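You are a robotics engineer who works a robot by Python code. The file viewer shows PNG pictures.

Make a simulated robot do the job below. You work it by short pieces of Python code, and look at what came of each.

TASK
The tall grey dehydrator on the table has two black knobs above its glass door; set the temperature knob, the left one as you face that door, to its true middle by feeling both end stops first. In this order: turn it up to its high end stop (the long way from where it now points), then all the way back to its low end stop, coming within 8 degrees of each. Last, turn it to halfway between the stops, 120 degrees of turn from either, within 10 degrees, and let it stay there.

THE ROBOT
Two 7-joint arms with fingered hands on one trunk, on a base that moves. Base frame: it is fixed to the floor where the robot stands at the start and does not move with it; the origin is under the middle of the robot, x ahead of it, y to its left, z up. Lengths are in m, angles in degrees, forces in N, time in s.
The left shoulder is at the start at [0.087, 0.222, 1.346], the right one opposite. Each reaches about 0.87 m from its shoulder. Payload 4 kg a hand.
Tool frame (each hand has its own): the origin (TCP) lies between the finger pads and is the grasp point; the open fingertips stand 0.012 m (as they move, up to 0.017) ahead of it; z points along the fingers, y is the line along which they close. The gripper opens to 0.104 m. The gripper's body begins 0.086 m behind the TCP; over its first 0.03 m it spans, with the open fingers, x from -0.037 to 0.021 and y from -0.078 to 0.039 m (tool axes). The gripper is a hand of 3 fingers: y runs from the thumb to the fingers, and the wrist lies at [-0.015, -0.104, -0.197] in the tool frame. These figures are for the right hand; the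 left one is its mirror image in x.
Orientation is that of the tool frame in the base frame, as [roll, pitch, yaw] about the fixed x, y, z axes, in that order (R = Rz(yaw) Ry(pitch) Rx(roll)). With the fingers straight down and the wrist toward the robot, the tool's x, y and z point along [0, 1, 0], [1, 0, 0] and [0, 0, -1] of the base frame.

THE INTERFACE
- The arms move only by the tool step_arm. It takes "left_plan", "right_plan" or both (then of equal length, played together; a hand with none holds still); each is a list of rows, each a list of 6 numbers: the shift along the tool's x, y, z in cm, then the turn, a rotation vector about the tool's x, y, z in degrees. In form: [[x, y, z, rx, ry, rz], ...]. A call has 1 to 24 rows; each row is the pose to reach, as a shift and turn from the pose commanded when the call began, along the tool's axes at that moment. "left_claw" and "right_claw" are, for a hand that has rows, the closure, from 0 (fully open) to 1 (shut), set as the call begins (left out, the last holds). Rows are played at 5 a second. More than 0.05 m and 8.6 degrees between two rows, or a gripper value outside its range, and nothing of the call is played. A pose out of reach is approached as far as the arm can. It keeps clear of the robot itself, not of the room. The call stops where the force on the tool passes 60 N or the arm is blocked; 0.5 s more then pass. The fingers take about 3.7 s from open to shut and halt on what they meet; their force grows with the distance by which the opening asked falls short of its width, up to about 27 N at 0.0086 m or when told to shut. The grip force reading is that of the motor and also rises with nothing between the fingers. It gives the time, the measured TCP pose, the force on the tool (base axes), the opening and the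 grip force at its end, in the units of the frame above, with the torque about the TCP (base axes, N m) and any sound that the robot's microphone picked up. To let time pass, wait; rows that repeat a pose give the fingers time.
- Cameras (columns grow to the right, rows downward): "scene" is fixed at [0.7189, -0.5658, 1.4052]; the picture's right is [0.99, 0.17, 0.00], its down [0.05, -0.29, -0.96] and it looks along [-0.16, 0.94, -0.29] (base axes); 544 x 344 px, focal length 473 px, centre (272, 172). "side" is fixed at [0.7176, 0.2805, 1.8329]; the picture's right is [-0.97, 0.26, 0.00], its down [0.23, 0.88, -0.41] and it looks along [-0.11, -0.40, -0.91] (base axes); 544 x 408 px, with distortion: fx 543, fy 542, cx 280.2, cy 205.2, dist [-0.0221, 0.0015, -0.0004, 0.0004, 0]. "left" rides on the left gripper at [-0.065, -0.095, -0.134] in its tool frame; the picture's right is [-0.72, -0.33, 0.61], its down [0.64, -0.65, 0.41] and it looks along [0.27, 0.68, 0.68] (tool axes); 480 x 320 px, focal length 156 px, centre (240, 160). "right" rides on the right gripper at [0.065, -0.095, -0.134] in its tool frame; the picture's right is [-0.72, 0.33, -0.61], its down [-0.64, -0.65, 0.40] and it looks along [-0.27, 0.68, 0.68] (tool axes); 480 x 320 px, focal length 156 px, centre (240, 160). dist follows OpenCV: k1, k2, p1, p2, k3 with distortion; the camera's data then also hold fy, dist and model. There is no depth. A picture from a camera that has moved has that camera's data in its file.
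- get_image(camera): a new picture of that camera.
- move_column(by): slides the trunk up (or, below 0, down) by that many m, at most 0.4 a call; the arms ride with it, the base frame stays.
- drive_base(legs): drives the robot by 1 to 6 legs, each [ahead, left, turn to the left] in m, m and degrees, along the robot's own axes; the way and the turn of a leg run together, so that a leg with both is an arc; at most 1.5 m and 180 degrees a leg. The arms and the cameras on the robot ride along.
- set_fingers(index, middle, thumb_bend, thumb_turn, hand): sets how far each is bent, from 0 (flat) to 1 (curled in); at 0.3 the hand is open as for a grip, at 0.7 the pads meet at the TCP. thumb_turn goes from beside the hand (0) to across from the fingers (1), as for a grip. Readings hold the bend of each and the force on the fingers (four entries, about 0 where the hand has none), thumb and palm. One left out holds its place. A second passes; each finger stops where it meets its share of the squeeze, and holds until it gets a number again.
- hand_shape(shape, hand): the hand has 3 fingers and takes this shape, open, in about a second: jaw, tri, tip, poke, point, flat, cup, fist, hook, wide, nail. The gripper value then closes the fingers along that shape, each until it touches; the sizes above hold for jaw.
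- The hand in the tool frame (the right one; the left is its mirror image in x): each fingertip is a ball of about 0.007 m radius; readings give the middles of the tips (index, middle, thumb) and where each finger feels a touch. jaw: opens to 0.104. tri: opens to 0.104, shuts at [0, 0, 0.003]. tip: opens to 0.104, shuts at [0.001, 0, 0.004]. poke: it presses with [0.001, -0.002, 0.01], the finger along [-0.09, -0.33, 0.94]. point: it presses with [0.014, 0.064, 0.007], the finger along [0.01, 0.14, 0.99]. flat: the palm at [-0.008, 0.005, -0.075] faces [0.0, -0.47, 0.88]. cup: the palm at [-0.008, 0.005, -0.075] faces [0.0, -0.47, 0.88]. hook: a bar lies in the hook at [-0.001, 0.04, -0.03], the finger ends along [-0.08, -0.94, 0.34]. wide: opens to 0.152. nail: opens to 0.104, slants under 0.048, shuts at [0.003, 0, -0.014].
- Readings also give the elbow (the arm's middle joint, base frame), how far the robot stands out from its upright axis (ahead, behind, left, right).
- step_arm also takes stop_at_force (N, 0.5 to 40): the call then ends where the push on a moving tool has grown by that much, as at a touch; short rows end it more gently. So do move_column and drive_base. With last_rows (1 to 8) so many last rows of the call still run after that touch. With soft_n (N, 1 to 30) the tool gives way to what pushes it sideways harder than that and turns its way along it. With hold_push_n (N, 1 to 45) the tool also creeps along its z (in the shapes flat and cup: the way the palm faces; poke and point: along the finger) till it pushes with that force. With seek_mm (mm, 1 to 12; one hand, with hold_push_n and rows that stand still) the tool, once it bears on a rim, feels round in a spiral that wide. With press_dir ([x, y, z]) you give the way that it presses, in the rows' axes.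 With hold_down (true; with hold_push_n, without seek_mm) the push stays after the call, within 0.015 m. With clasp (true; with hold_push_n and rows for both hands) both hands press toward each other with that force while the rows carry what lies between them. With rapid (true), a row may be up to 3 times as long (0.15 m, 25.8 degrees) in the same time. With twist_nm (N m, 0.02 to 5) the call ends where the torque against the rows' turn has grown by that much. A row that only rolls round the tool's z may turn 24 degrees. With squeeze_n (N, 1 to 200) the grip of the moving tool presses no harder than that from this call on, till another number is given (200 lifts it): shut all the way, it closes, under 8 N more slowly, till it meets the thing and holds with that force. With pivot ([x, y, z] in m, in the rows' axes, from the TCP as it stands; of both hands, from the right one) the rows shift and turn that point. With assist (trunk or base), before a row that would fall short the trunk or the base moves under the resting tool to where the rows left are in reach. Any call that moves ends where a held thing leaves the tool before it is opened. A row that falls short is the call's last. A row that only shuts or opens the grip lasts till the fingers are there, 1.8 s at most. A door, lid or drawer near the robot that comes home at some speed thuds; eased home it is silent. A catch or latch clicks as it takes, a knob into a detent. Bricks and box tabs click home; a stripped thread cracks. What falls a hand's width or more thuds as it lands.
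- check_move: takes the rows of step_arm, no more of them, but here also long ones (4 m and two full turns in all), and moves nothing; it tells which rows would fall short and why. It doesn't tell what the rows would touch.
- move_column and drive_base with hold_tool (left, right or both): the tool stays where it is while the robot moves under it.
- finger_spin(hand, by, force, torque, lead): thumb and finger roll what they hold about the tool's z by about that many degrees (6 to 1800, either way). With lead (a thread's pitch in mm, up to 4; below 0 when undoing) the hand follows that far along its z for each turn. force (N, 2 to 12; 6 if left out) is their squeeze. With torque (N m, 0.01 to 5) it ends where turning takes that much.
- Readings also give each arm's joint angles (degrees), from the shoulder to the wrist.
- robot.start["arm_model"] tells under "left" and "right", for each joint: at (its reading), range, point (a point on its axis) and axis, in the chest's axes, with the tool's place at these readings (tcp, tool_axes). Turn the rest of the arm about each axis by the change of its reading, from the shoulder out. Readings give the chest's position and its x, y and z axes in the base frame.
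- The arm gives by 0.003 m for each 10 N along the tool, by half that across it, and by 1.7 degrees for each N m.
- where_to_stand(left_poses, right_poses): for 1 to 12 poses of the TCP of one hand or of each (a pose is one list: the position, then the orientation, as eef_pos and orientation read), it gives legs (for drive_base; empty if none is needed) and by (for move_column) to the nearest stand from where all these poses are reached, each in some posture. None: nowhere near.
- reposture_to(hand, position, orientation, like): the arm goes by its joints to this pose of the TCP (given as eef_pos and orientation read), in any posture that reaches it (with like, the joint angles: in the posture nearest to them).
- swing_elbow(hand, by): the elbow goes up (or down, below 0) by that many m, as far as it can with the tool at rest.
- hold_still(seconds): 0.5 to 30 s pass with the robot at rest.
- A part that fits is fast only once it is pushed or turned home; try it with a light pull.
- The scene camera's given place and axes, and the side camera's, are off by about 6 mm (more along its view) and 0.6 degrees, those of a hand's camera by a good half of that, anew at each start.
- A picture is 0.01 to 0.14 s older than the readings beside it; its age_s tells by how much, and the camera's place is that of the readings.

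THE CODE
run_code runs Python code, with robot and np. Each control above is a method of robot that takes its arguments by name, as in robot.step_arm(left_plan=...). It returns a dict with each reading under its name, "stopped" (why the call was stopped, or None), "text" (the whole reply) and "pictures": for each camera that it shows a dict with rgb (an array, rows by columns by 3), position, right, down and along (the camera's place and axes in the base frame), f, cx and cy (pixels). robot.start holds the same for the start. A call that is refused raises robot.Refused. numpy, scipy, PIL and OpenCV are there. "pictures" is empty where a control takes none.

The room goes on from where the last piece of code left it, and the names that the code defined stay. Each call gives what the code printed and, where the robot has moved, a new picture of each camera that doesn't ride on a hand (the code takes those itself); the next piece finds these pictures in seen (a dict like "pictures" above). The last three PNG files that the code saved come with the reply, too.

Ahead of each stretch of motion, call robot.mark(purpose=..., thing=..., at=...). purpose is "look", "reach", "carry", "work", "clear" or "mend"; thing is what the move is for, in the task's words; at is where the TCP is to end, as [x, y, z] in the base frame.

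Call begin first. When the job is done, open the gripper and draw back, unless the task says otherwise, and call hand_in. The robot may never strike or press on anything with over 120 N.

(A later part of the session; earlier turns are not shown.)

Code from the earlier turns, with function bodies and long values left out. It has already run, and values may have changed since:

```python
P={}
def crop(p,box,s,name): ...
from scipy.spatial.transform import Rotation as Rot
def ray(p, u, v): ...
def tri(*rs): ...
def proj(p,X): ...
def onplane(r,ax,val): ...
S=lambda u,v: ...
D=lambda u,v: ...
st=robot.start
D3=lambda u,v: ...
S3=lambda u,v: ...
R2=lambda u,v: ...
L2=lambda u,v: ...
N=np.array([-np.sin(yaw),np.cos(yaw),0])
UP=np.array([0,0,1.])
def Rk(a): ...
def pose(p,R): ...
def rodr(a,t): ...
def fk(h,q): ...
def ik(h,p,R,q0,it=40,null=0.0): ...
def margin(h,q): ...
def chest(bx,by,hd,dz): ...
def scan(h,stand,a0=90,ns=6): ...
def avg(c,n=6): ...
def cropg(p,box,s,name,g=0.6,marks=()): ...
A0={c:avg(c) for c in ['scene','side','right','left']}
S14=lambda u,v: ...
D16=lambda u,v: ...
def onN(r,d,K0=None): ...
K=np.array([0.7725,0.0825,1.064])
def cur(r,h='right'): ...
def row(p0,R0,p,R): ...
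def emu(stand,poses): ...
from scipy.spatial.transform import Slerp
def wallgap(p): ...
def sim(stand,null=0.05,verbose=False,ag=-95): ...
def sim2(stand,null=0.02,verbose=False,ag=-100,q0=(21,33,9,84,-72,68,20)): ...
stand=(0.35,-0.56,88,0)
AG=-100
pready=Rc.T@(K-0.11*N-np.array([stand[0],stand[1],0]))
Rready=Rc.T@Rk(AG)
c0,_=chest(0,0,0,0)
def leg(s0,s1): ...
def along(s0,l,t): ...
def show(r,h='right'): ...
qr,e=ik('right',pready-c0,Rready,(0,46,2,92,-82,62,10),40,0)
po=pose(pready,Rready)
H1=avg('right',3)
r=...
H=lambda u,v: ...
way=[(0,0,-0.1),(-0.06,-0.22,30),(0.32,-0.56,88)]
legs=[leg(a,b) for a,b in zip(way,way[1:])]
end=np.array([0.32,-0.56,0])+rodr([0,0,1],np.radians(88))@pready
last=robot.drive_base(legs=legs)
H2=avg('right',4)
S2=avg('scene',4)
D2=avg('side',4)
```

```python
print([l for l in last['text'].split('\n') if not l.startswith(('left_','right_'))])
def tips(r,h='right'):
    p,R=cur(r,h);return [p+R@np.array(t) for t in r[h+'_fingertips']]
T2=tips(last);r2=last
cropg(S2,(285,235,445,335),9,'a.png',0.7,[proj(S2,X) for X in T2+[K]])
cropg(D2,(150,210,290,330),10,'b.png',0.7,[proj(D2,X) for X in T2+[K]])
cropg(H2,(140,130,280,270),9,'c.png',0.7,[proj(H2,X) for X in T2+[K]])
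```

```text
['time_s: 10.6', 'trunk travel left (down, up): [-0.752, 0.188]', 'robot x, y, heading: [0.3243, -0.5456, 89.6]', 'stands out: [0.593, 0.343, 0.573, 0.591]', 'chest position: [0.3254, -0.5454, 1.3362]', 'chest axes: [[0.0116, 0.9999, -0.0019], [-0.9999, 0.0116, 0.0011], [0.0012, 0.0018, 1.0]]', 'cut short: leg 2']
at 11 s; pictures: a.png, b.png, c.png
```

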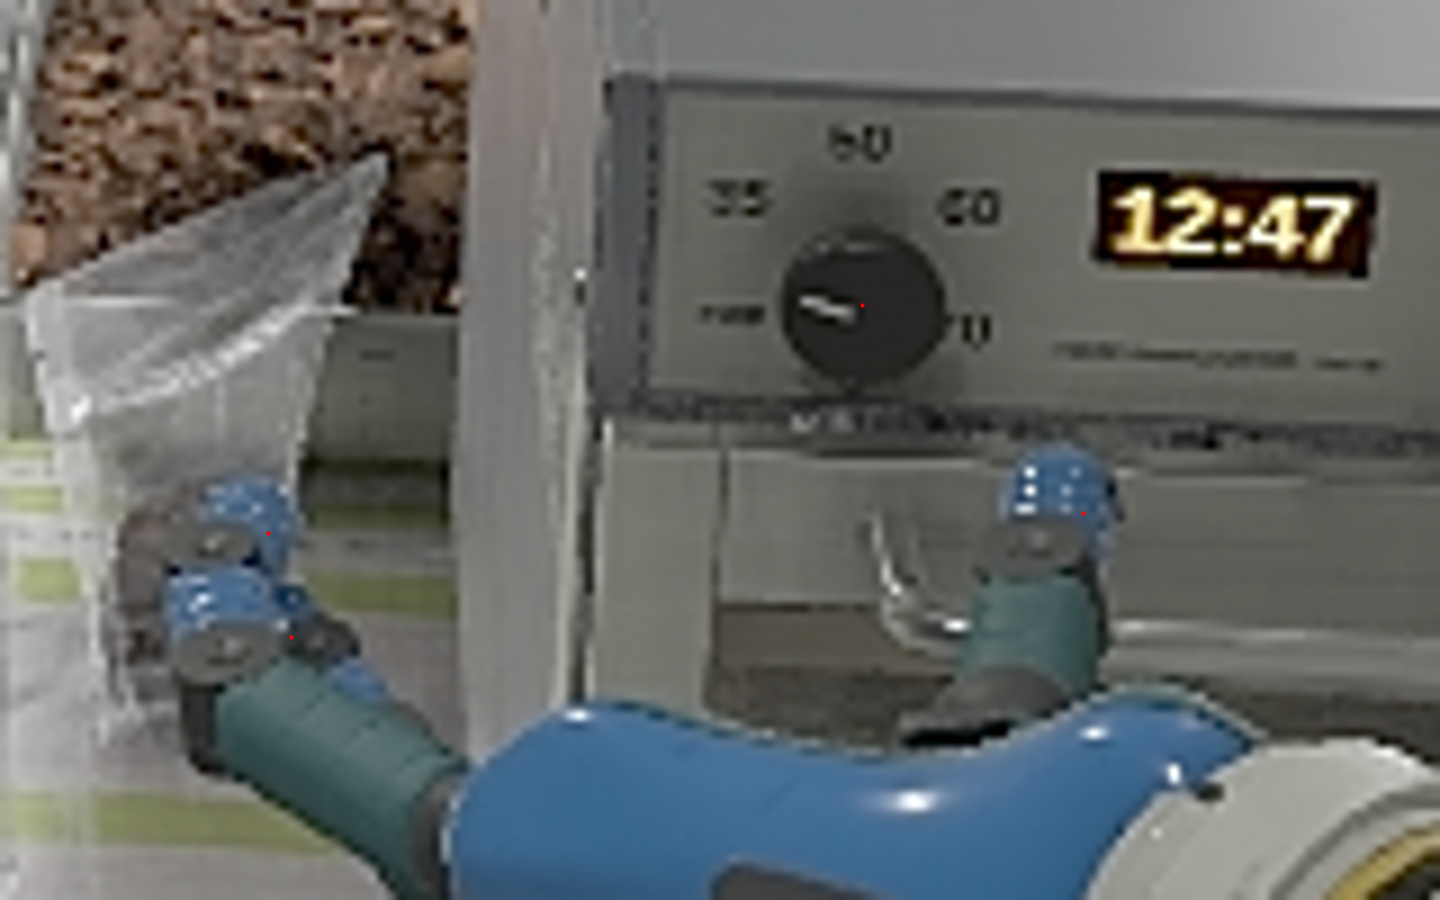

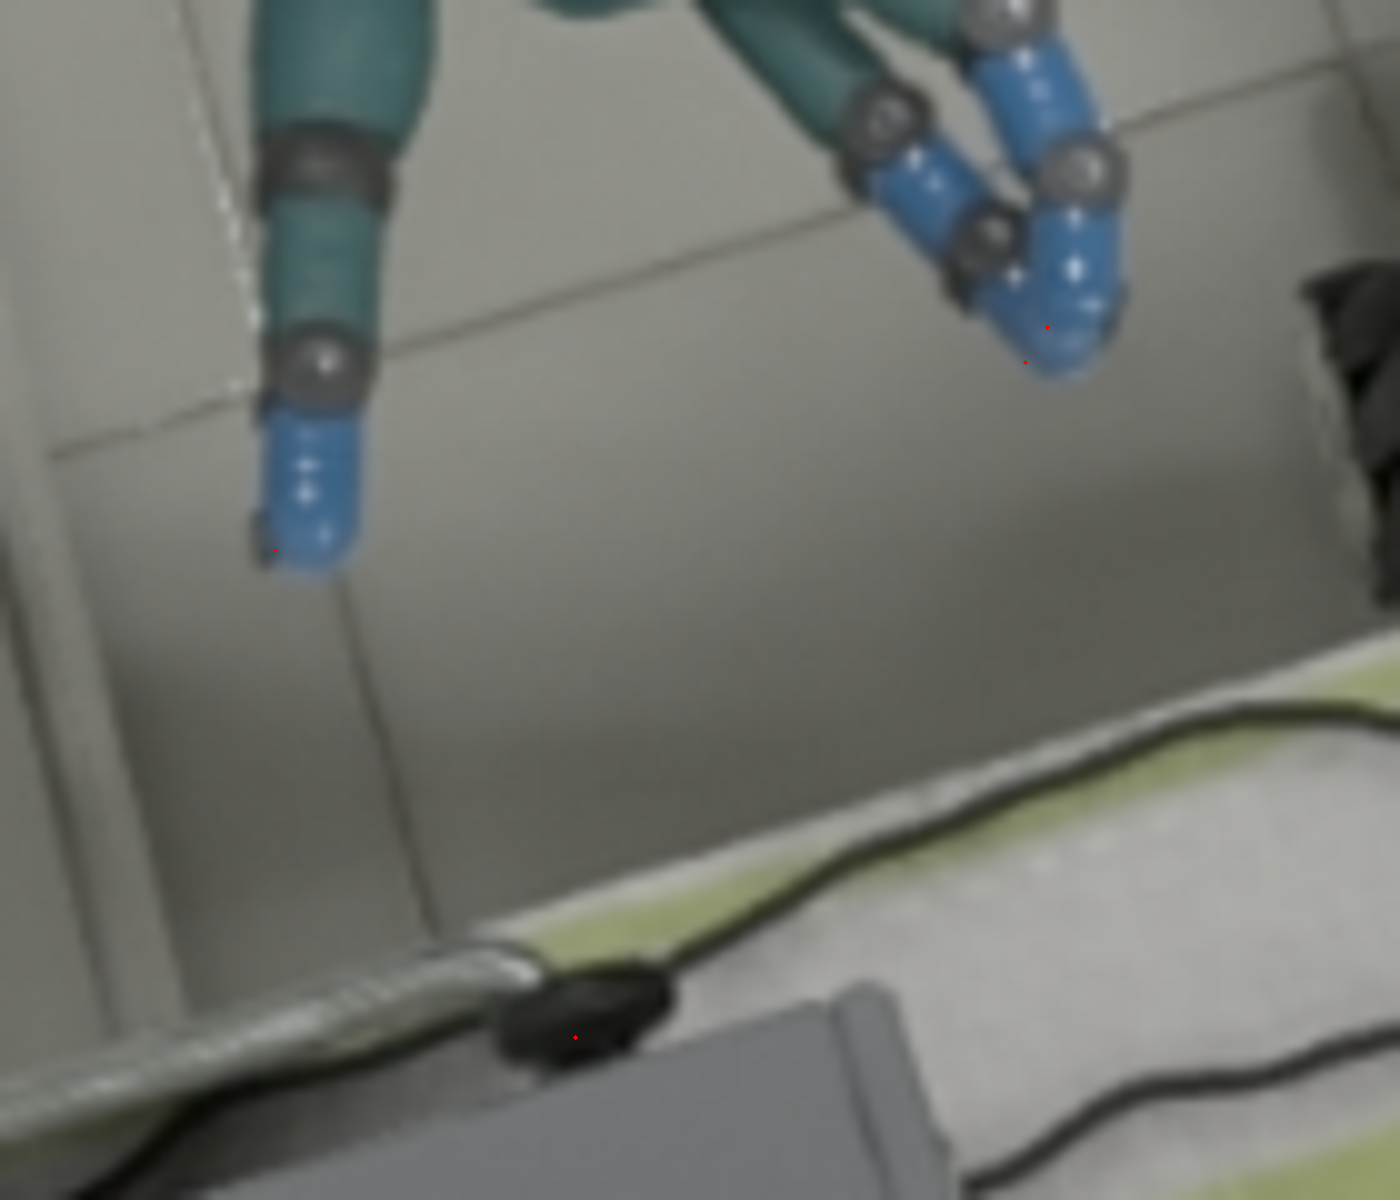

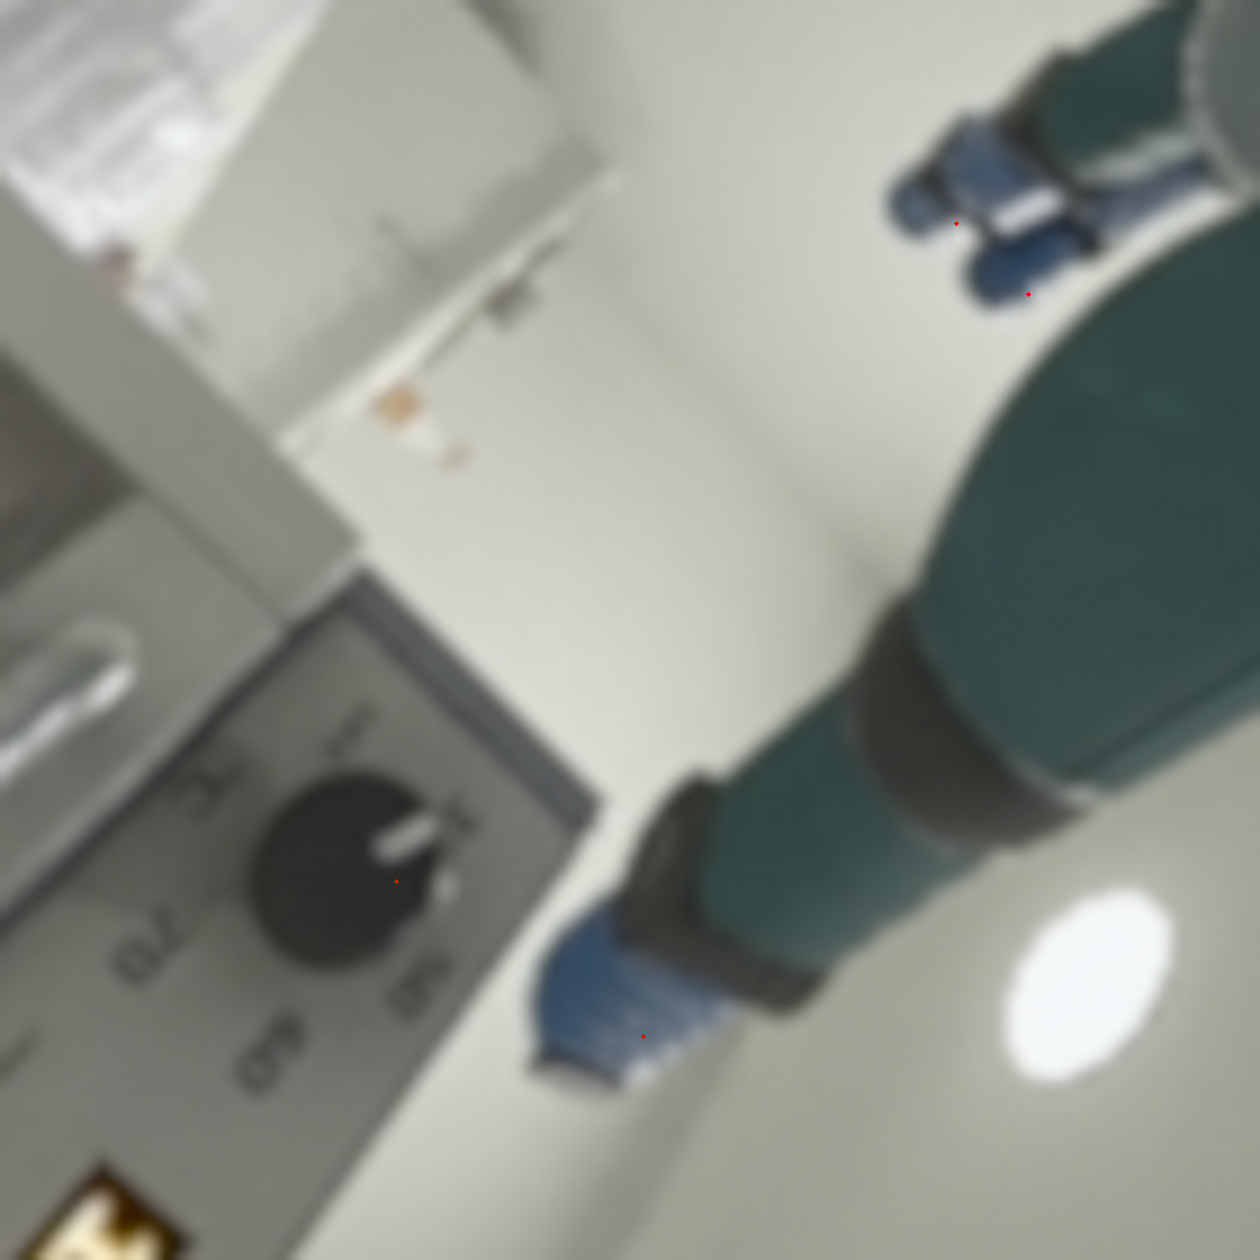

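```python
from scipy.optimize import least_squares
def cc(o,s): return lambda u,v: np.array([o[0]+u/s,o[1]+v/s])
s9,d10,h9,s14,d16,x3,s6,d6=cc((285,235),9),cc((150,210),10),cc((140,130),9),cc((350,238),14),cc((175,290),16),cc((0,0),3),cc((330,220),6),cc((80,280),6)
r8=cc((120,30),8)
T0=tips(st);TL0=tips(st,'left')
CAM={'s':(P['scene'],0),'d':(P['side'],1),'h0':(P['right'],2),'h1':(H1,2),'h2':(H2,2)}
OBS=[('s',T2[2],s9(1062,494),.6),('s',T2[1],s9(255,523),.6),('d',T2[2],d10(309,531),.5),('d',T2[1],d10(1061,335),.7),
('h2',T2[2],h9(602,1005),.8),('h2',T2[0],h9(925,203),.7),('h2',T2[1],h9(1003,270),.7),
('s',T0[2],x3(294,630),1),('s',T0[1],x3(592,670),1),('s',TL0[2],x3(600,371),1),('d',T0[2],x3(1203,275),1),('d',T0[0],x3(961,343),1),
('s','K',s14(433,436),.3),('d','K',d16(535,338),.4),('h2','K',h9(350,870),.4),('h0','K',r8(500,398),1),('h1','K',x3(738,409),.7),
('s','K2',s6(821,319),.4),('d','K2',d6(257,352),.5),('h0','K2',r8(668,283),1),('h1','K2',x3(687,448),.7),
('s','TL',s14(33,78),.8),('d','TL',d16(1020,292),.8),('h2','TL',h9(602,800),.8),('h0','TL',r8(420,318),1),
('s','TR',s6(988,175),.8),('d','TR',d6(58,460),.8),('h0','TR',r8(708,160),1),
('s','a',s9(1098,170),.5),('h2','a',x3(482,803),.6),('s','b',s9(1376,183),.5),('h2','b',x3(374,945),.6),('s','c',s9(1366,275),.5),('h2','c',x3(336,917),.6),('s','e',s9(1092,262),.5),('h2','e',x3(456,778),.6),
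('s','50',s14(428,180),.5),('h2','50',h9(420,988),.5),('s','60',s14(598,282),.5),('h2','60',h9(270,1055),.5)]
def adj(p,x):
    M=np.column_stack([p['right'],p['down'],p['along']]);M2=M@Rot.from_rotvec(x[3:]).as_matrix()
    q=dict(p);q['position']=p['position']+M@x[:3];q['right'],q['down'],q['along']=M2.T;return q
def bundle():
    names=sorted({o[1] for o in OBS if isinstance(o[1],str)})
    def res(x):
        cams={k:adj(p,x[6*i:6*i+6]) for k,(p,i) in CAM.items()};out=[]
        for cn,X,uv,sg in OBS:
            if isinstance(X,str): j=names.index(X);X=x[18+3*j:21+3*j]
            out+=list((proj(cams[cn],X)-uv)/sg)
        pri=np.array([.006,.006,.01,.01,.01,.01]*2+[.004,.004,.006,.006,.006,.006])
        return np.r_[out,x[:18]/pri]
    s=least_squares(res,np.r_[np.zeros(18),np.tile(K,len(names))],x_scale=0.01)
    sd=np.sqrt(np.diag(np.linalg.inv(s.jac.T@s.jac)))
    F={n:s.x[18+3*j:21+3*j] for j,n in enumerate(names)}
    for j,n in enumerate(names): print(n,F[n],sd[18+3*j:21+3*j])
    print(s.x[:18].reshape(3,6));print(s.fun.round(1));return s.x,F
XB,F=bundle()
for a,b in [('K','K2'),('TL','TR'),('a','b'),('e','c')]:
    d=F[b]-F[a];print(a,b,np.degrees(np.arctan2(d[1],d[0])),d[2])
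SC=adj(P['scene'],XB[:6]);DC=adj(P['side'],XB[6:12])
z=F['TL'][2]
for (u1,u2) in [((100,445),(915,182)),((955,180),(1140,760))]:
    d=onplane(ray(DC,*d6(*u2)),2,z)-onplane(ray(DC,*d6(*u1)),2,z);print('edge',np.degrees(np.arctan2(d[1],d[0])))
```

```text
50 [0.7753 0.0954 1.0853] [0.0007 0.0014 0.0007]
60 [0.7942 0.0969 1.0739] [0.0007 0.0015 0.0007]
K [0.7761 0.0803 1.0625] [0.0005 0.0007 0.0005]
K2 [0.9004 0.0875 1.0629] [0.0008 0.001  0.001 ]
TL [0.7328 0.0955 1.0932] [0.0008 0.001  0.0009]
TR [0.9399 0.1077 1.0945] [0.0011 0.0013 0.0014]
a [0.8147 0.0998 1.0811] [0.0007 0.0016 0.0007]
b [0.8588 0.1011 1.0814] [0.0008 0.0017 0.0007]
c [0.859  0.099  1.0656] [0.0007 0.0018 0.0007]
e [0.8148 0.0962 1.0659] [0.0007 0.0017 0.0007]
[[-0.0071 -0.001  -0.0044 -0.0026  0.0129  0.0007]
 [-0.0002  0.0036 -0.0029  0.0011 -0.0038  0.0073]
 [ 0.0042  0.0019 -0.0012 -0.0036  0.0014 -0.0001]]
[ 0.4  0.2  0.5 -0.8 -0.7  1.   1.7 -3.6 -0.2 -0.3  0.3  0.4 -0.7  1.
 -0.5  0.4 -1.4 -0.2  1.2  0.5 -0.5  0.8  0.9  0.8 -0.2 -0.1 -0.6  0.3
  0.2 -0.4  0.2 -0.3 -0.4  0.4  0.3  0.   0.5  0.1  0.1  0.2  0.6  0.7
  0.3  0.4 -0.6  0.3  1.   0.  -1.3  0.1 -0.3  0.4 -0.1  0.1  0.7 -0.7
  0.1 -0.   0.  -0.1 -1.2  0.2 -0.1  0.6 -0.5  0.1 -0.1  0.3  0.4 -0.2
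  0.  -0.3  0.4 -0.3  0.  -0.4  0.4 -0.2  0.  -0.3 -1.2 -0.2 -0.4 -0.3
  1.3  0.1 -0.   0.6 -0.3  0.1 -0.4  0.7  1.   0.5 -0.2 -0.6  0.2 -0. ]
K K2 3.331618800825817 0.00034473900804665725
TL TR 3.372619402829477 0.0013093195215181375
a b 1.595163622223676 0.0003542432269447726
e c 3.586108093346668 -0.0003286562130440096
edge -176.79255976917713
edge 93.9148577948089
at 11 s; pictures: none, as the robot has not moved
```

```python
K=F['K'].copy();yaw=np.radians(3.4)
N=np.array([-np.sin(yaw),np.cos(yaw),0]); RX=np.array([np.cos(yaw),np.sin(yaw),0]);B=np.column_stack([RX,N,UP])
ct=np.array([-0.002,0.0005,0.005])
def ease(t): return t*t*(3-2*t)
p0,R0=cur(last);R1=Rk(AG);p1=K-R1@ct-0.02*N;pm=p1-0.035*N
sl=Slerp([0,1],Rot.from_matrix([R0,R1]))
rows=[]
for t in ease(np.linspace(0,1,12)[1:]):
    rows.append(row(p0,R0,(1-t)**2*p0+2*t*(1-t)*pm+t*t*p1,sl(t).as_matrix()))
robot.mark(purpose='reach',thing='temperature knob',at=[float(v) for v in K-R1@ct])
last=robot.step_arm(right_plan=rows,right_claw=0.58);show(last);print(p1)
H3=avg('right',4);S3p=avg('scene',4);D3p=avg('side',4);T3=tips(last);r3=last
HC=adj(H3,XB[12:18])
cropg(S3p,(335,238,425,308),14,'a.png',0.7,[proj(SC,X) for X in T3+[K]])
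cropg(D3p,(165,255,255,335),14,'b.png',0.7,[proj(DC,X) for X in T3+[K]])
cropg(H3,(175,145,275,245),12,'c.png',0.7,[proj(HC,X) for X in T3+[K]])
print([B.T@(X-K) for X in T3])
```

```text
t 13.1 stopped None
  eef_pos [0.7767, 0.0541, 1.0595]
  orientation [-91.0, 80.2, 2.3]
  wrist_force [-0.2, 0.4, -0.7]
  moment [-0.01, 0.03, -0.04]
  gripper_width 0.0441
  finger_force 0.1
  finger forces [0.0, 0.1, 0.1, 0.0, 0.0, 0.1]
  fingertips [[0.0059, 0.0299, 0.0039], [-0.0107, 0.0292, 0.003], [0.0002, -0.0289, 0.0029]]
  joint angles [3.2, 41.3, 14.6, 77.3, -59.9, 59.4, -1.1]
  elbow [0.7671, -0.4352, 1.1046]
  right joints allow a turn about the tool's z of [180.0, -100.0]
  trunk travel left (down, up) [-0.752, 0.188]
  robot x, y, heading [0.3241, -0.5456, 89.6]
  stands out [0.623, 0.343, 0.574, 0.618]
  chest position [0.3233, -0.543, 1.3365]
[0.7784 0.0554 1.0606]
[array([-0.0294, -0.0222, -0.0139]), array([-0.0315, -0.0231,  0.0025]), array([ 0.0276, -0.0233,  0.0017])]
at 13 s; pictures: scene, side, a.png, b.png, c.png
```

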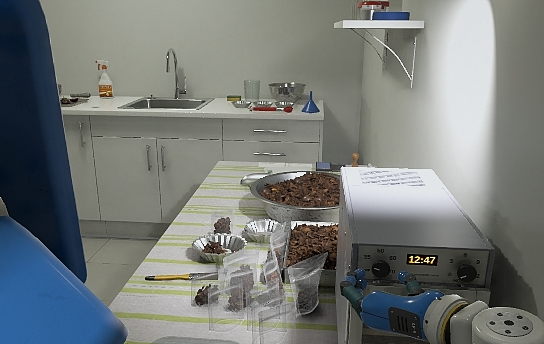

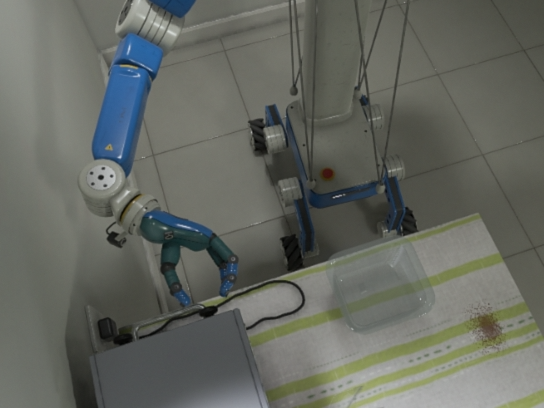

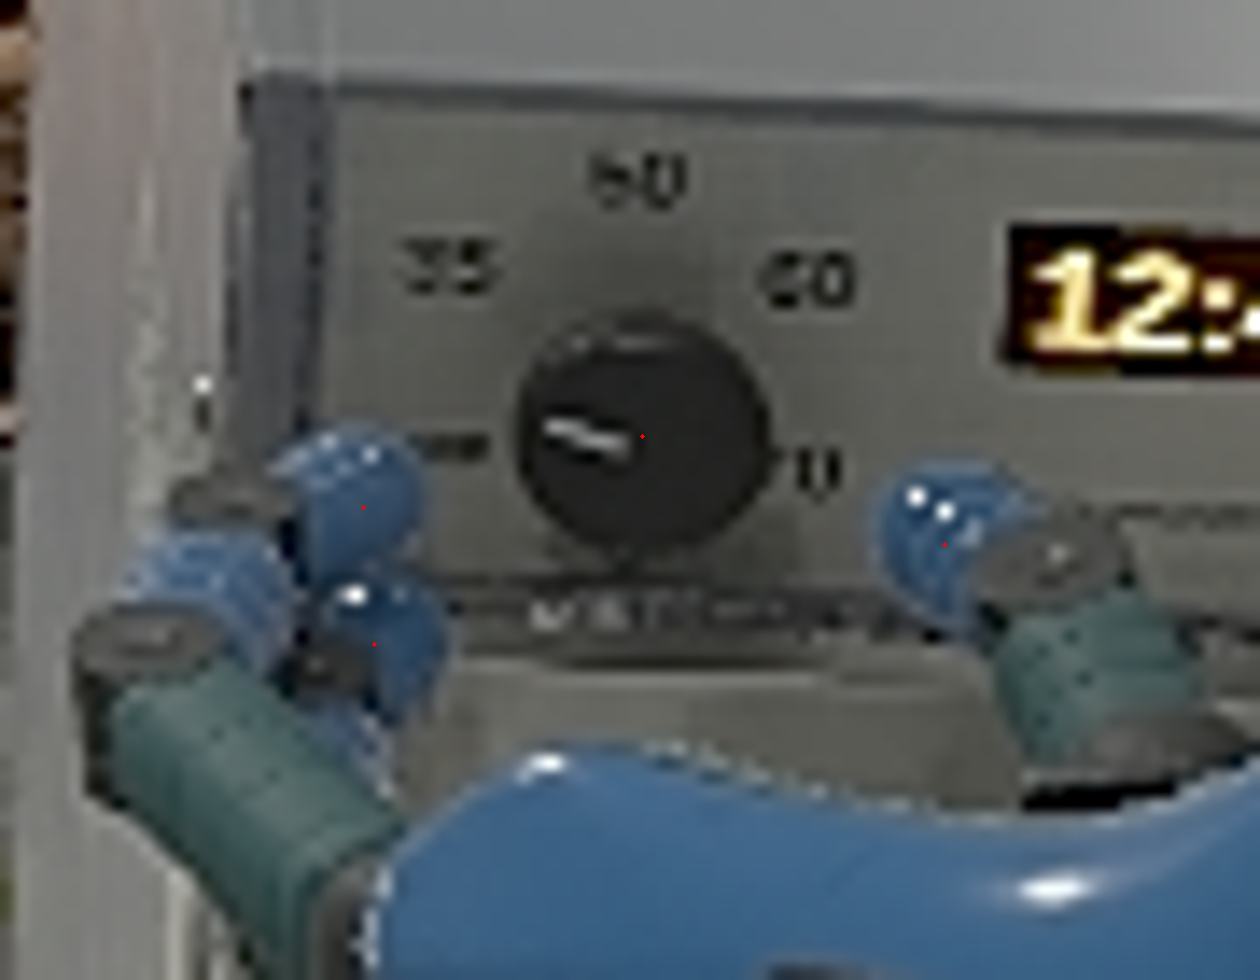

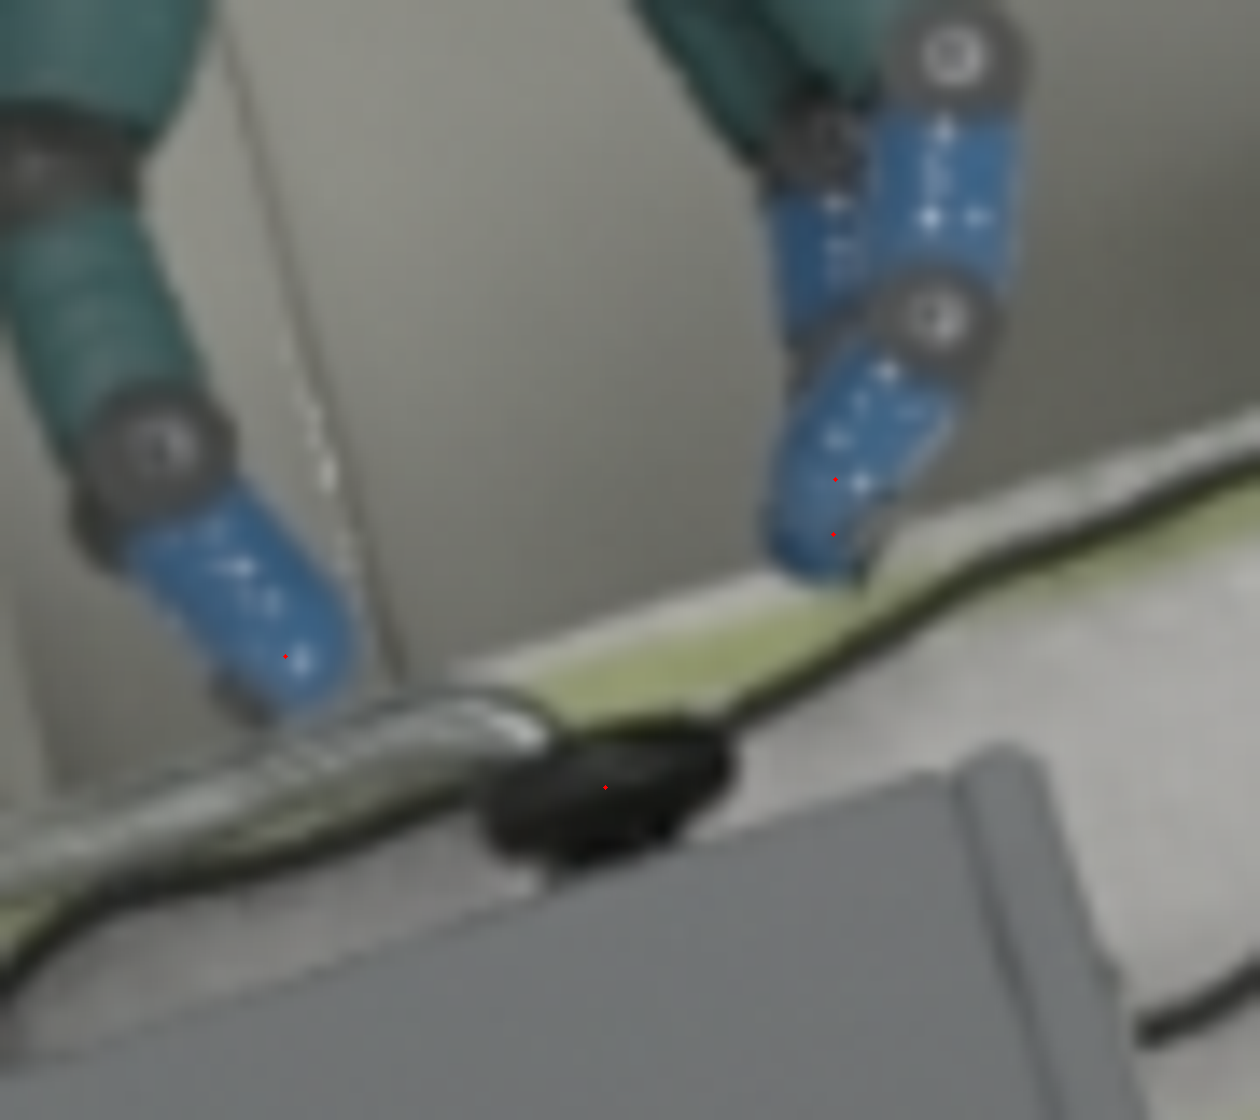

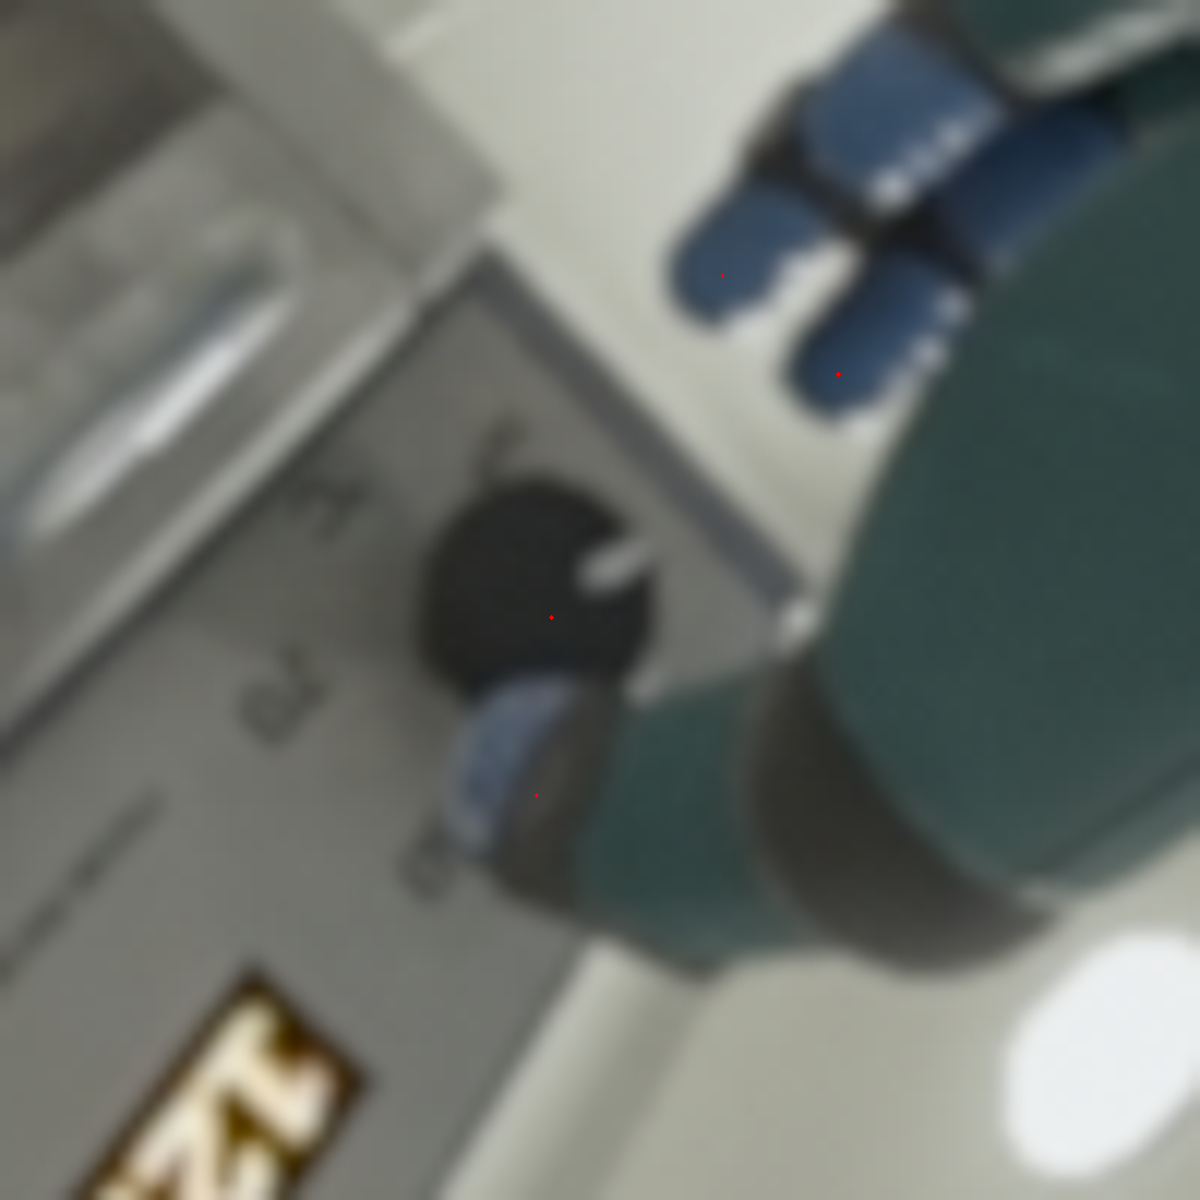

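```python
sa,db,hc=cc((335,238),14),cc((165,255),14),cc((175,145),12)
CAM['h3']=(H3,2)
OBS=[o for i,o in enumerate(OBS) if i!=3]
OBS+=[('s',T3[2],sa(945,532),.4),('s',T3[1],sa(357,495),.4),('s',T3[0],sa(378,637),.5),('d',T3[2],db(290,648),.4),('d',T3[0],db(822,525),.6),
('h3',T3[0],hc(722,275),.4),('h3',T3[1],hc(840,368),.4),('h3','K',hc(540,603),.5),('h3','e',hc(255,965),.6),('h3','a',hc(370,1082),.6)]
XB,F=bundle()
SC=adj(P['scene'],XB[:6]);DC=adj(P['side'],XB[6:12]);K=F['K'].copy()
p,R=cur(last)
for n,a,b in [('thumb ip',(1052,560),(158,450)),('mid dip',(232,497),(935,322)),('mid pip',(150,642),(953,55))]:
    X,e=tri(ray(SC,*sa(*a)),ray(DC,*db(*b)));print(n,R.T@(X-p),e)
print('thumb mcp',R.T@(onplane(ray(DC,*db(45,165)),2,1.06)-p))
ct=np.array([-0.002,0.0005,0.003])
r=robot.check_move(right_plan=[row(p,R,K-Rk(a)@ct,Rk(a)) for a in [-100,-70,-40,-10,20,40,60,80,100,115,80,60,40,0,-40,-80,-120,-160,-90,-20]]);print(r['text'])
```

```text
50 [0.7757 0.0952 1.0847] [0.0006 0.0013 0.0006]
60 [0.7945 0.0966 1.0732] [0.0006 0.0014 0.0006]
K [0.7763 0.0806 1.0615] [0.0004 0.0005 0.0004]
K2 [0.901  0.0878 1.0617] [0.0006 0.0008 0.0008]
TL [0.7332 0.0959 1.0926] [0.0007 0.0009 0.0009]
TR [0.9406 0.1079 1.0935] [0.0009 0.0011 0.0013]
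a [0.8149 0.099  1.0803] [0.0005 0.0012 0.0005]
b [0.8591 0.1006 1.0806] [0.0006 0.0016 0.0006]
c [0.8592 0.0984 1.0648] [0.0006 0.0016 0.0006]
e [0.815  0.0969 1.0646] [0.0005 0.0012 0.0005]
[[-0.0072 -0.0016 -0.0047 -0.0041  0.0134  0.0025]
 [-0.0014  0.0017 -0.0027 -0.0025 -0.0024  0.0079]
 [ 0.0046  0.0023 -0.001  -0.0035 -0.001   0.0045]]
[ 0.3 -0.7  0.6 -1.4 -0.5 -0.1  0.2 -0.5  0.4  0.1 -0.6  0.6 -0.5  0.6
 -1.3 -0.2  1.   0.3 -0.4  0.1  0.9  0.1 -0.2 -0.2 -0.3 -0.1 -0.8 -1.2
 -0.   0.1 -0.4  0.   0.5 -0.1  0.6  0.1 -0.3  0.5  0.6  0.5  0.4  0.2
 -0.6  0.2  0.9 -0.  -1.5  0.4 -0.2  0.2 -0.1  0.   0.3 -0.4  0.1  0.2
  0.4 -0.5 -1.1  0.2 -0.1  0.6 -0.5  0.1 -0.   0.2  0.1 -0.2 -0.9 -1.1
  0.6 -0.4  0.1 -0.6  0.6 -0.3  0.1 -0.5 -0.5  0.7  0.9  0.8 -0.7  0.
 -0.6 -0.   1.5  0.1  0.3 -0.5 -0.   0.6  0.7  1.4  0.9  0.9 -0.3  0.5
 -1.2 -0.3 -0.5 -0.4  1.3  0.2 -0.2  0.3 -0.3 -0.3 -0.2  0.8  1.1  0.6
 -0.2 -0.6 -0.2  0.8]
thumb ip [-0.0083 -0.0369 -0.0186] [0.0, 0.0]
mid dip [-0.0183  0.0424 -0.0074] [0.0, 0.0]
mid pip [-0.0188  0.0523 -0.0353] [0.0002, 0.0002]
thumb mcp [ 0.0065 -0.0397 -0.0574]
every row is in reach
right fingertips at the last pose, as now bent (base frame): [[0.76, 0.081, 1.086], [0.776, 0.081, 1.092], [0.786, 0.082, 1.034]]
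at 13 s; pictures: scene, side
```

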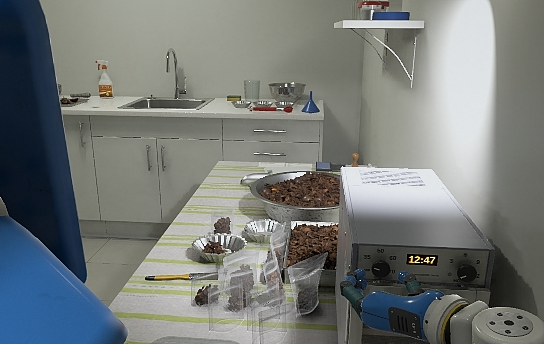

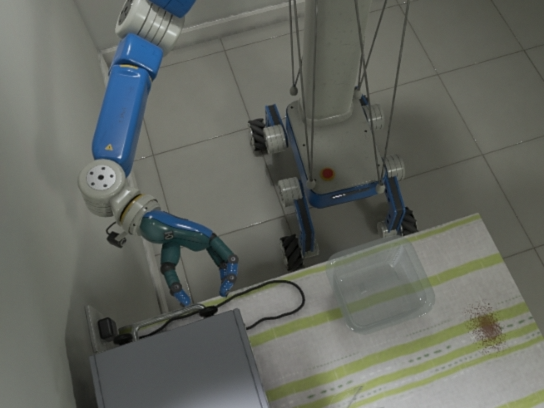

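```python
HC2=adj(H2,XB[12:18]);HC3=adj(H3,XB[12:18])
for d in [-.020,-.023,-.026]:
    print(d,'scene',onN(ray(SC,*s14(800,968)),d),'side',onN(ray(DC,*d16(150,345)),d),'hand',onN(ray(HC2,*x3(350,688)),d))
print('corner glint',tri(ray(SC,*s14(500,925)),ray(DC,*d16(420,280)),ray(HC2,*h9(100,660))) [0]@B-K@B)
mk=[K+B@np.array([x,-0.023,-0.047+dz]) for x in np.arange(0,0.1,0.01) for dz in (-.005,.005)]
cropg(H2,(50,185,190,305),9,'a.png',0.9,[proj(HC2,X) for X in mk])
cropg(A0['scene'],(360,280,440,320),14,'b.png',0.6,[proj(SC,X) for X in mk])
mk=[K+B@np.array([x,-0.023+dz,-0.047]) for x in np.arange(0,0.13,0.01) for dz in (-.005,.005)]
cropg(A0['side'],(110,290,230,350),12,'c.png',0.7,[proj(DC,X) for X in mk])
```

```text
-0.02 scene [ 0.0392 -0.02   -0.05  ] side [ 0.0364 -0.02   -0.0349] hand [ 0.0446 -0.02   -0.0465]
-0.023 scene [ 0.0385 -0.023  -0.0481] side [ 0.0374 -0.023  -0.0457] hand [ 0.045  -0.023  -0.0464]
-0.026 scene [ 0.0378 -0.026  -0.0462] side [ 0.0385 -0.026  -0.0564] hand [ 0.0454 -0.026  -0.0463]
corner glint [ 0.0093 -0.021  -0.0449]
at 13 s; pictures: a.png, b.png, c.png
```

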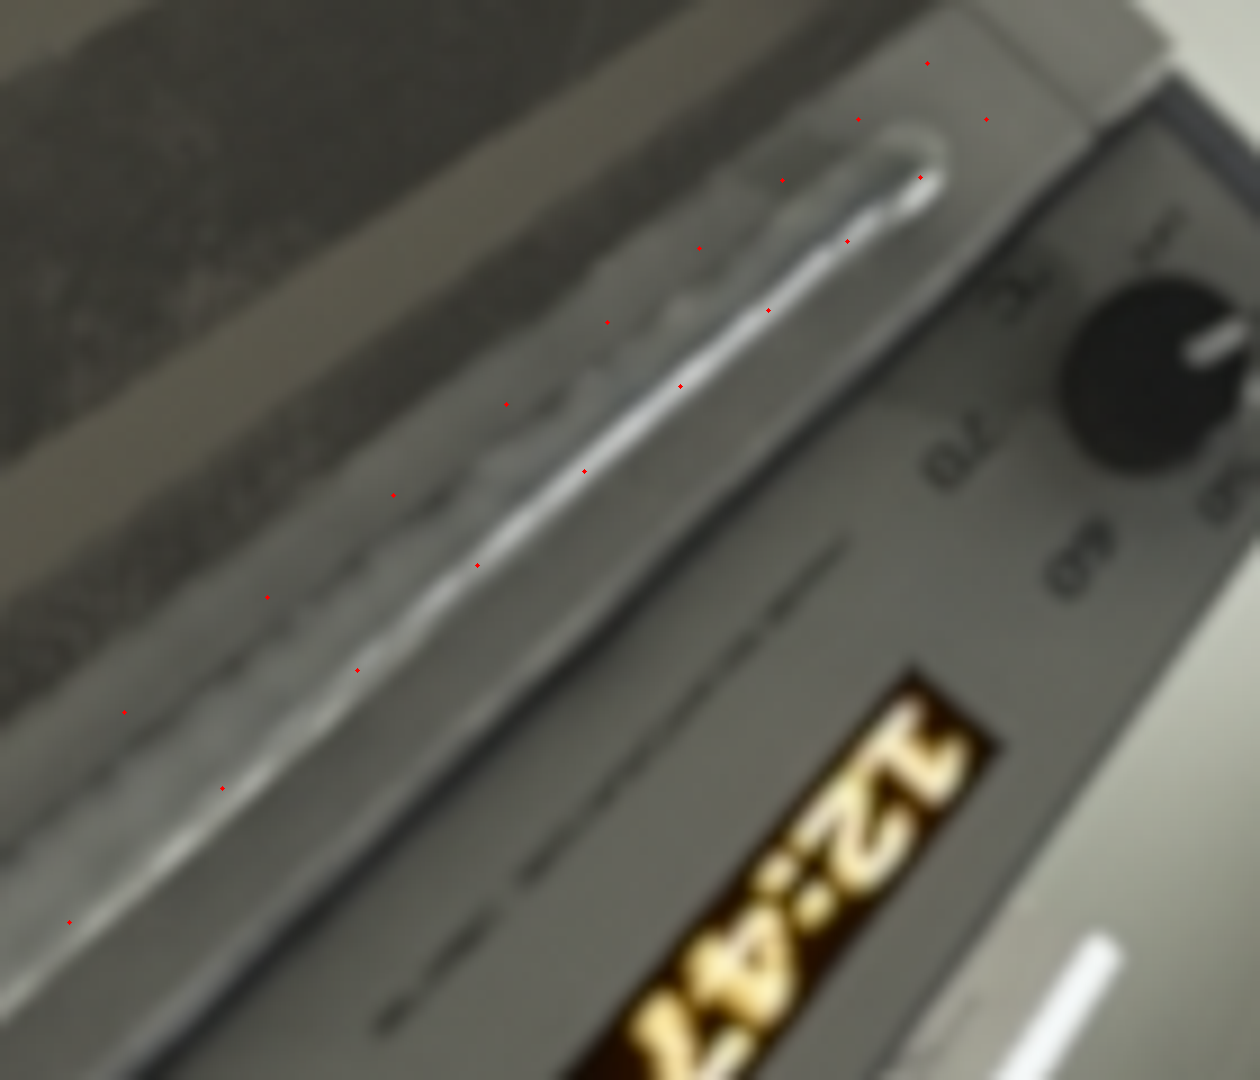

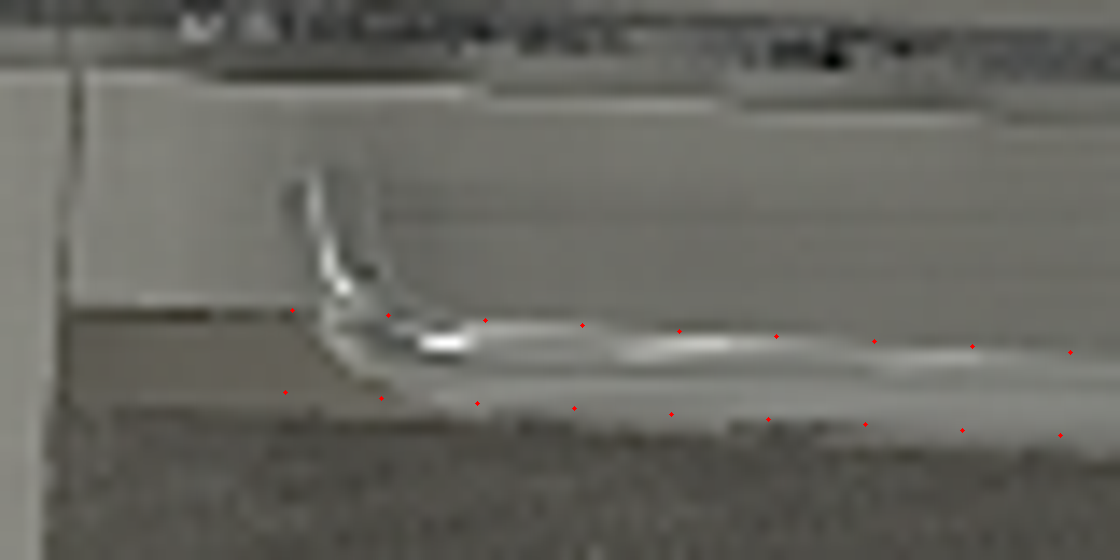

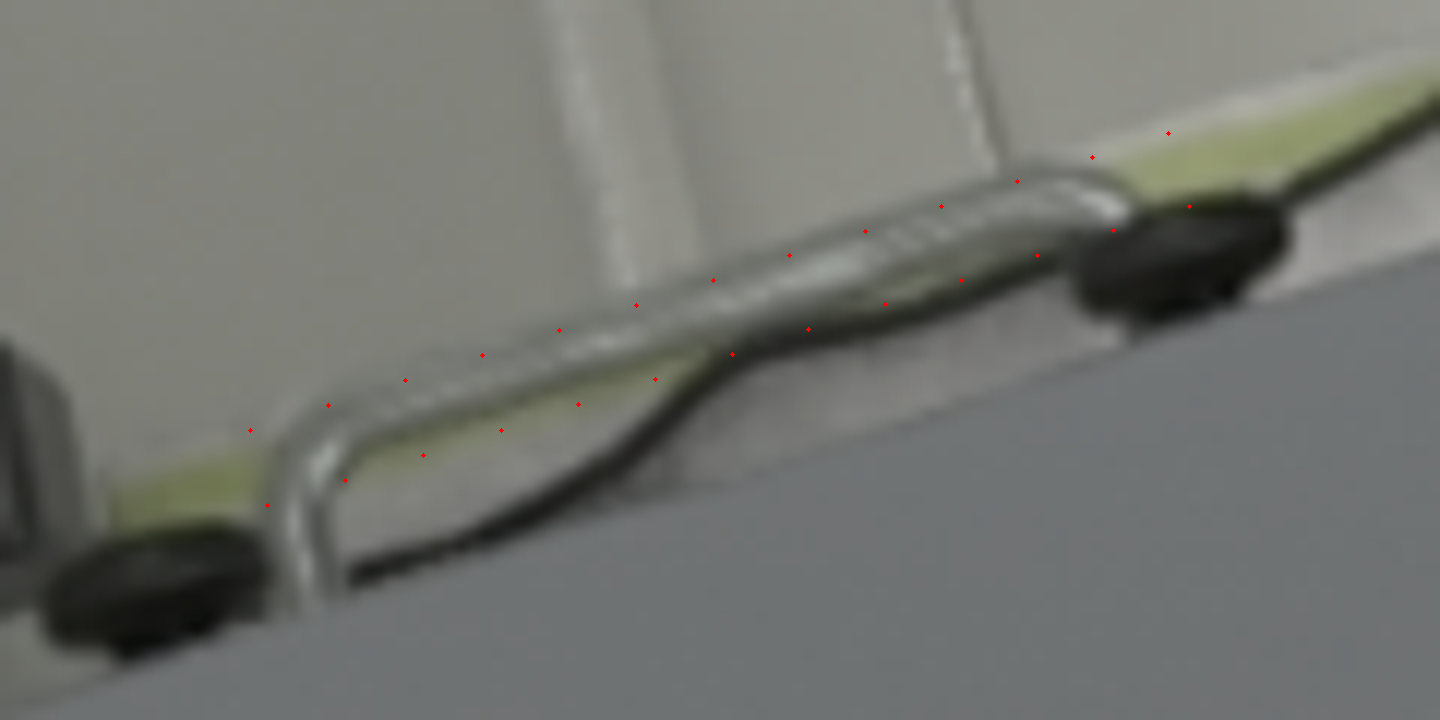

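```python
ct=np.array([-0.002,-0.004,0.003])
p0,R0=cur(last);R1=Rk(AG);p1=K-R1@ct
sl=Slerp([0,1],Rot.from_matrix([R0,R1]))
rows=[row(p0,R0,p0+t*(p1-p0),sl(t).as_matrix()) for t in (0.3,0.65,0.9,1.0)]
robot.mark(purpose='reach',thing='temperature knob',at=[float(v) for v in p1])
last=robot.step_arm(right_plan=rows);p,R=cur(last);print('knob in tool',R.T@(K-p),last['right_wrist_force'],last['stopped'])
r4=last
if last['stopped'] is None and np.abs(R.T@(K-p)-ct).max()<0.0016 and np.linalg.norm(last['right_wrist_force'])<2.5:
    last=robot.step_arm(right_plan=[[0]*6],right_claw=1.0,squeeze_n=16)
show(last);print([l for l in last['text'].split('\n') if l.startswith('right')])
def views(tag=''):
    global Hn,Sn,Dn
    Hn=avg('right',3);Sn=avg('scene',3);Dn=avg('side',3);T=tips(last)
    cropg(Sn,(335,232,425,312),12,'a.png',0.7,[proj(SC,X) for X in T+[K]])
    cropg(Dn,(165,260,255,340),12,'b.png',0.7,[proj(DC,X) for X in T+[K]])
    cropg(Hn,(185,145,285,245),10,'c.png',0.7,[proj(adj(Hn,XB[12:18]),X) for X in T+[K]])
    print('tips rel knob',[B.T@(X-K) for X in T])
views()
```

```text
knob in tool [-0.0007 -0.004   0.0031] [-0.6, 0.6, -0.1] None
t 16.8 stopped None
  eef_pos [0.7728, 0.0774, 1.0598]
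  orientation [-89.6, 79.8, 3.7]
  wrist_force [0.6, 0.0, -0.3]
  moment [-0.01, -0.05, -0.03]
  gripper_width 0.0201
  finger_force 11.3
  finger forces [7.3, 3.4, 0.0, 0.0, 10.1, 0.0]
  fingertips [[0.0059, 0.0128, 0.0038], [-0.0115, 0.0126, 0.0025], [0.0004, -0.0234, 0.0032]]
  joint angles [7.6, 40.9, 12.7, 73.0, -60.6, 59.3, -2.5]
  elbow [0.7648, -0.4102, 1.1061]
  right joints allow a turn about the tool's z of [180.0, -100.0]
  trunk travel left (down, up) [-0.752, 0.188]
  robot x, y, heading [0.3241, -0.5456, 89.6]
  stands out [0.647, 0.343, 0.575, 0.613]
  chest position [0.3231, -0.5427, 1.3365]
['right_eef_pos: [0.7728, 0.0774, 1.0598]', 'right_orientation: [-89.6, 79.8, 3.7]', 'right_wrist_force: [0.6, 0.0, -0.3]', 'right_mean force: [-0.26, -0.1, 0.15]', 'right_moment: [-0.01, -0.05, -0.03]', 'right_gripper_width: 0.0201', 'right_finger_force: 11.3', 'right_shape: jaw', 'right_bend: [0.65, 0.66, 0.58, 1.0]', 'right_finger forces: [7.3, 3.4, 0.0, 0.0, 10.1, 0.0]', 'right_fingertips: [[0.0059, 0.0128, 0.0038], [-0.0115, 0.0126, 0.0025], [0.0004, -0.0234, 0.0032]]', 'right_touch: [[0.0048, 0.0084, 0.0038], [-0.0076, 0.0078, 0.0037], [-0.0003, -0.0179, 0.004]]', 'right_joint angles: [7.6, 40.9, 12.7, 73.0, -60.6, 59.3, -2.5]', 'right_elbow: [0.7648, -0.4102, 1.1061]', "right joints allow a turn about the tool's z of: [180.0, -100.0]"]
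tips rel knob [array([-0.0152,  0.0009, -0.0098]), array([-0.0181, -0.0005,  0.0074]), array([0.0194, 0.0002, 0.002 ])]
at 17 s; pictures: scene, side, a.png, b.png, c.png
```

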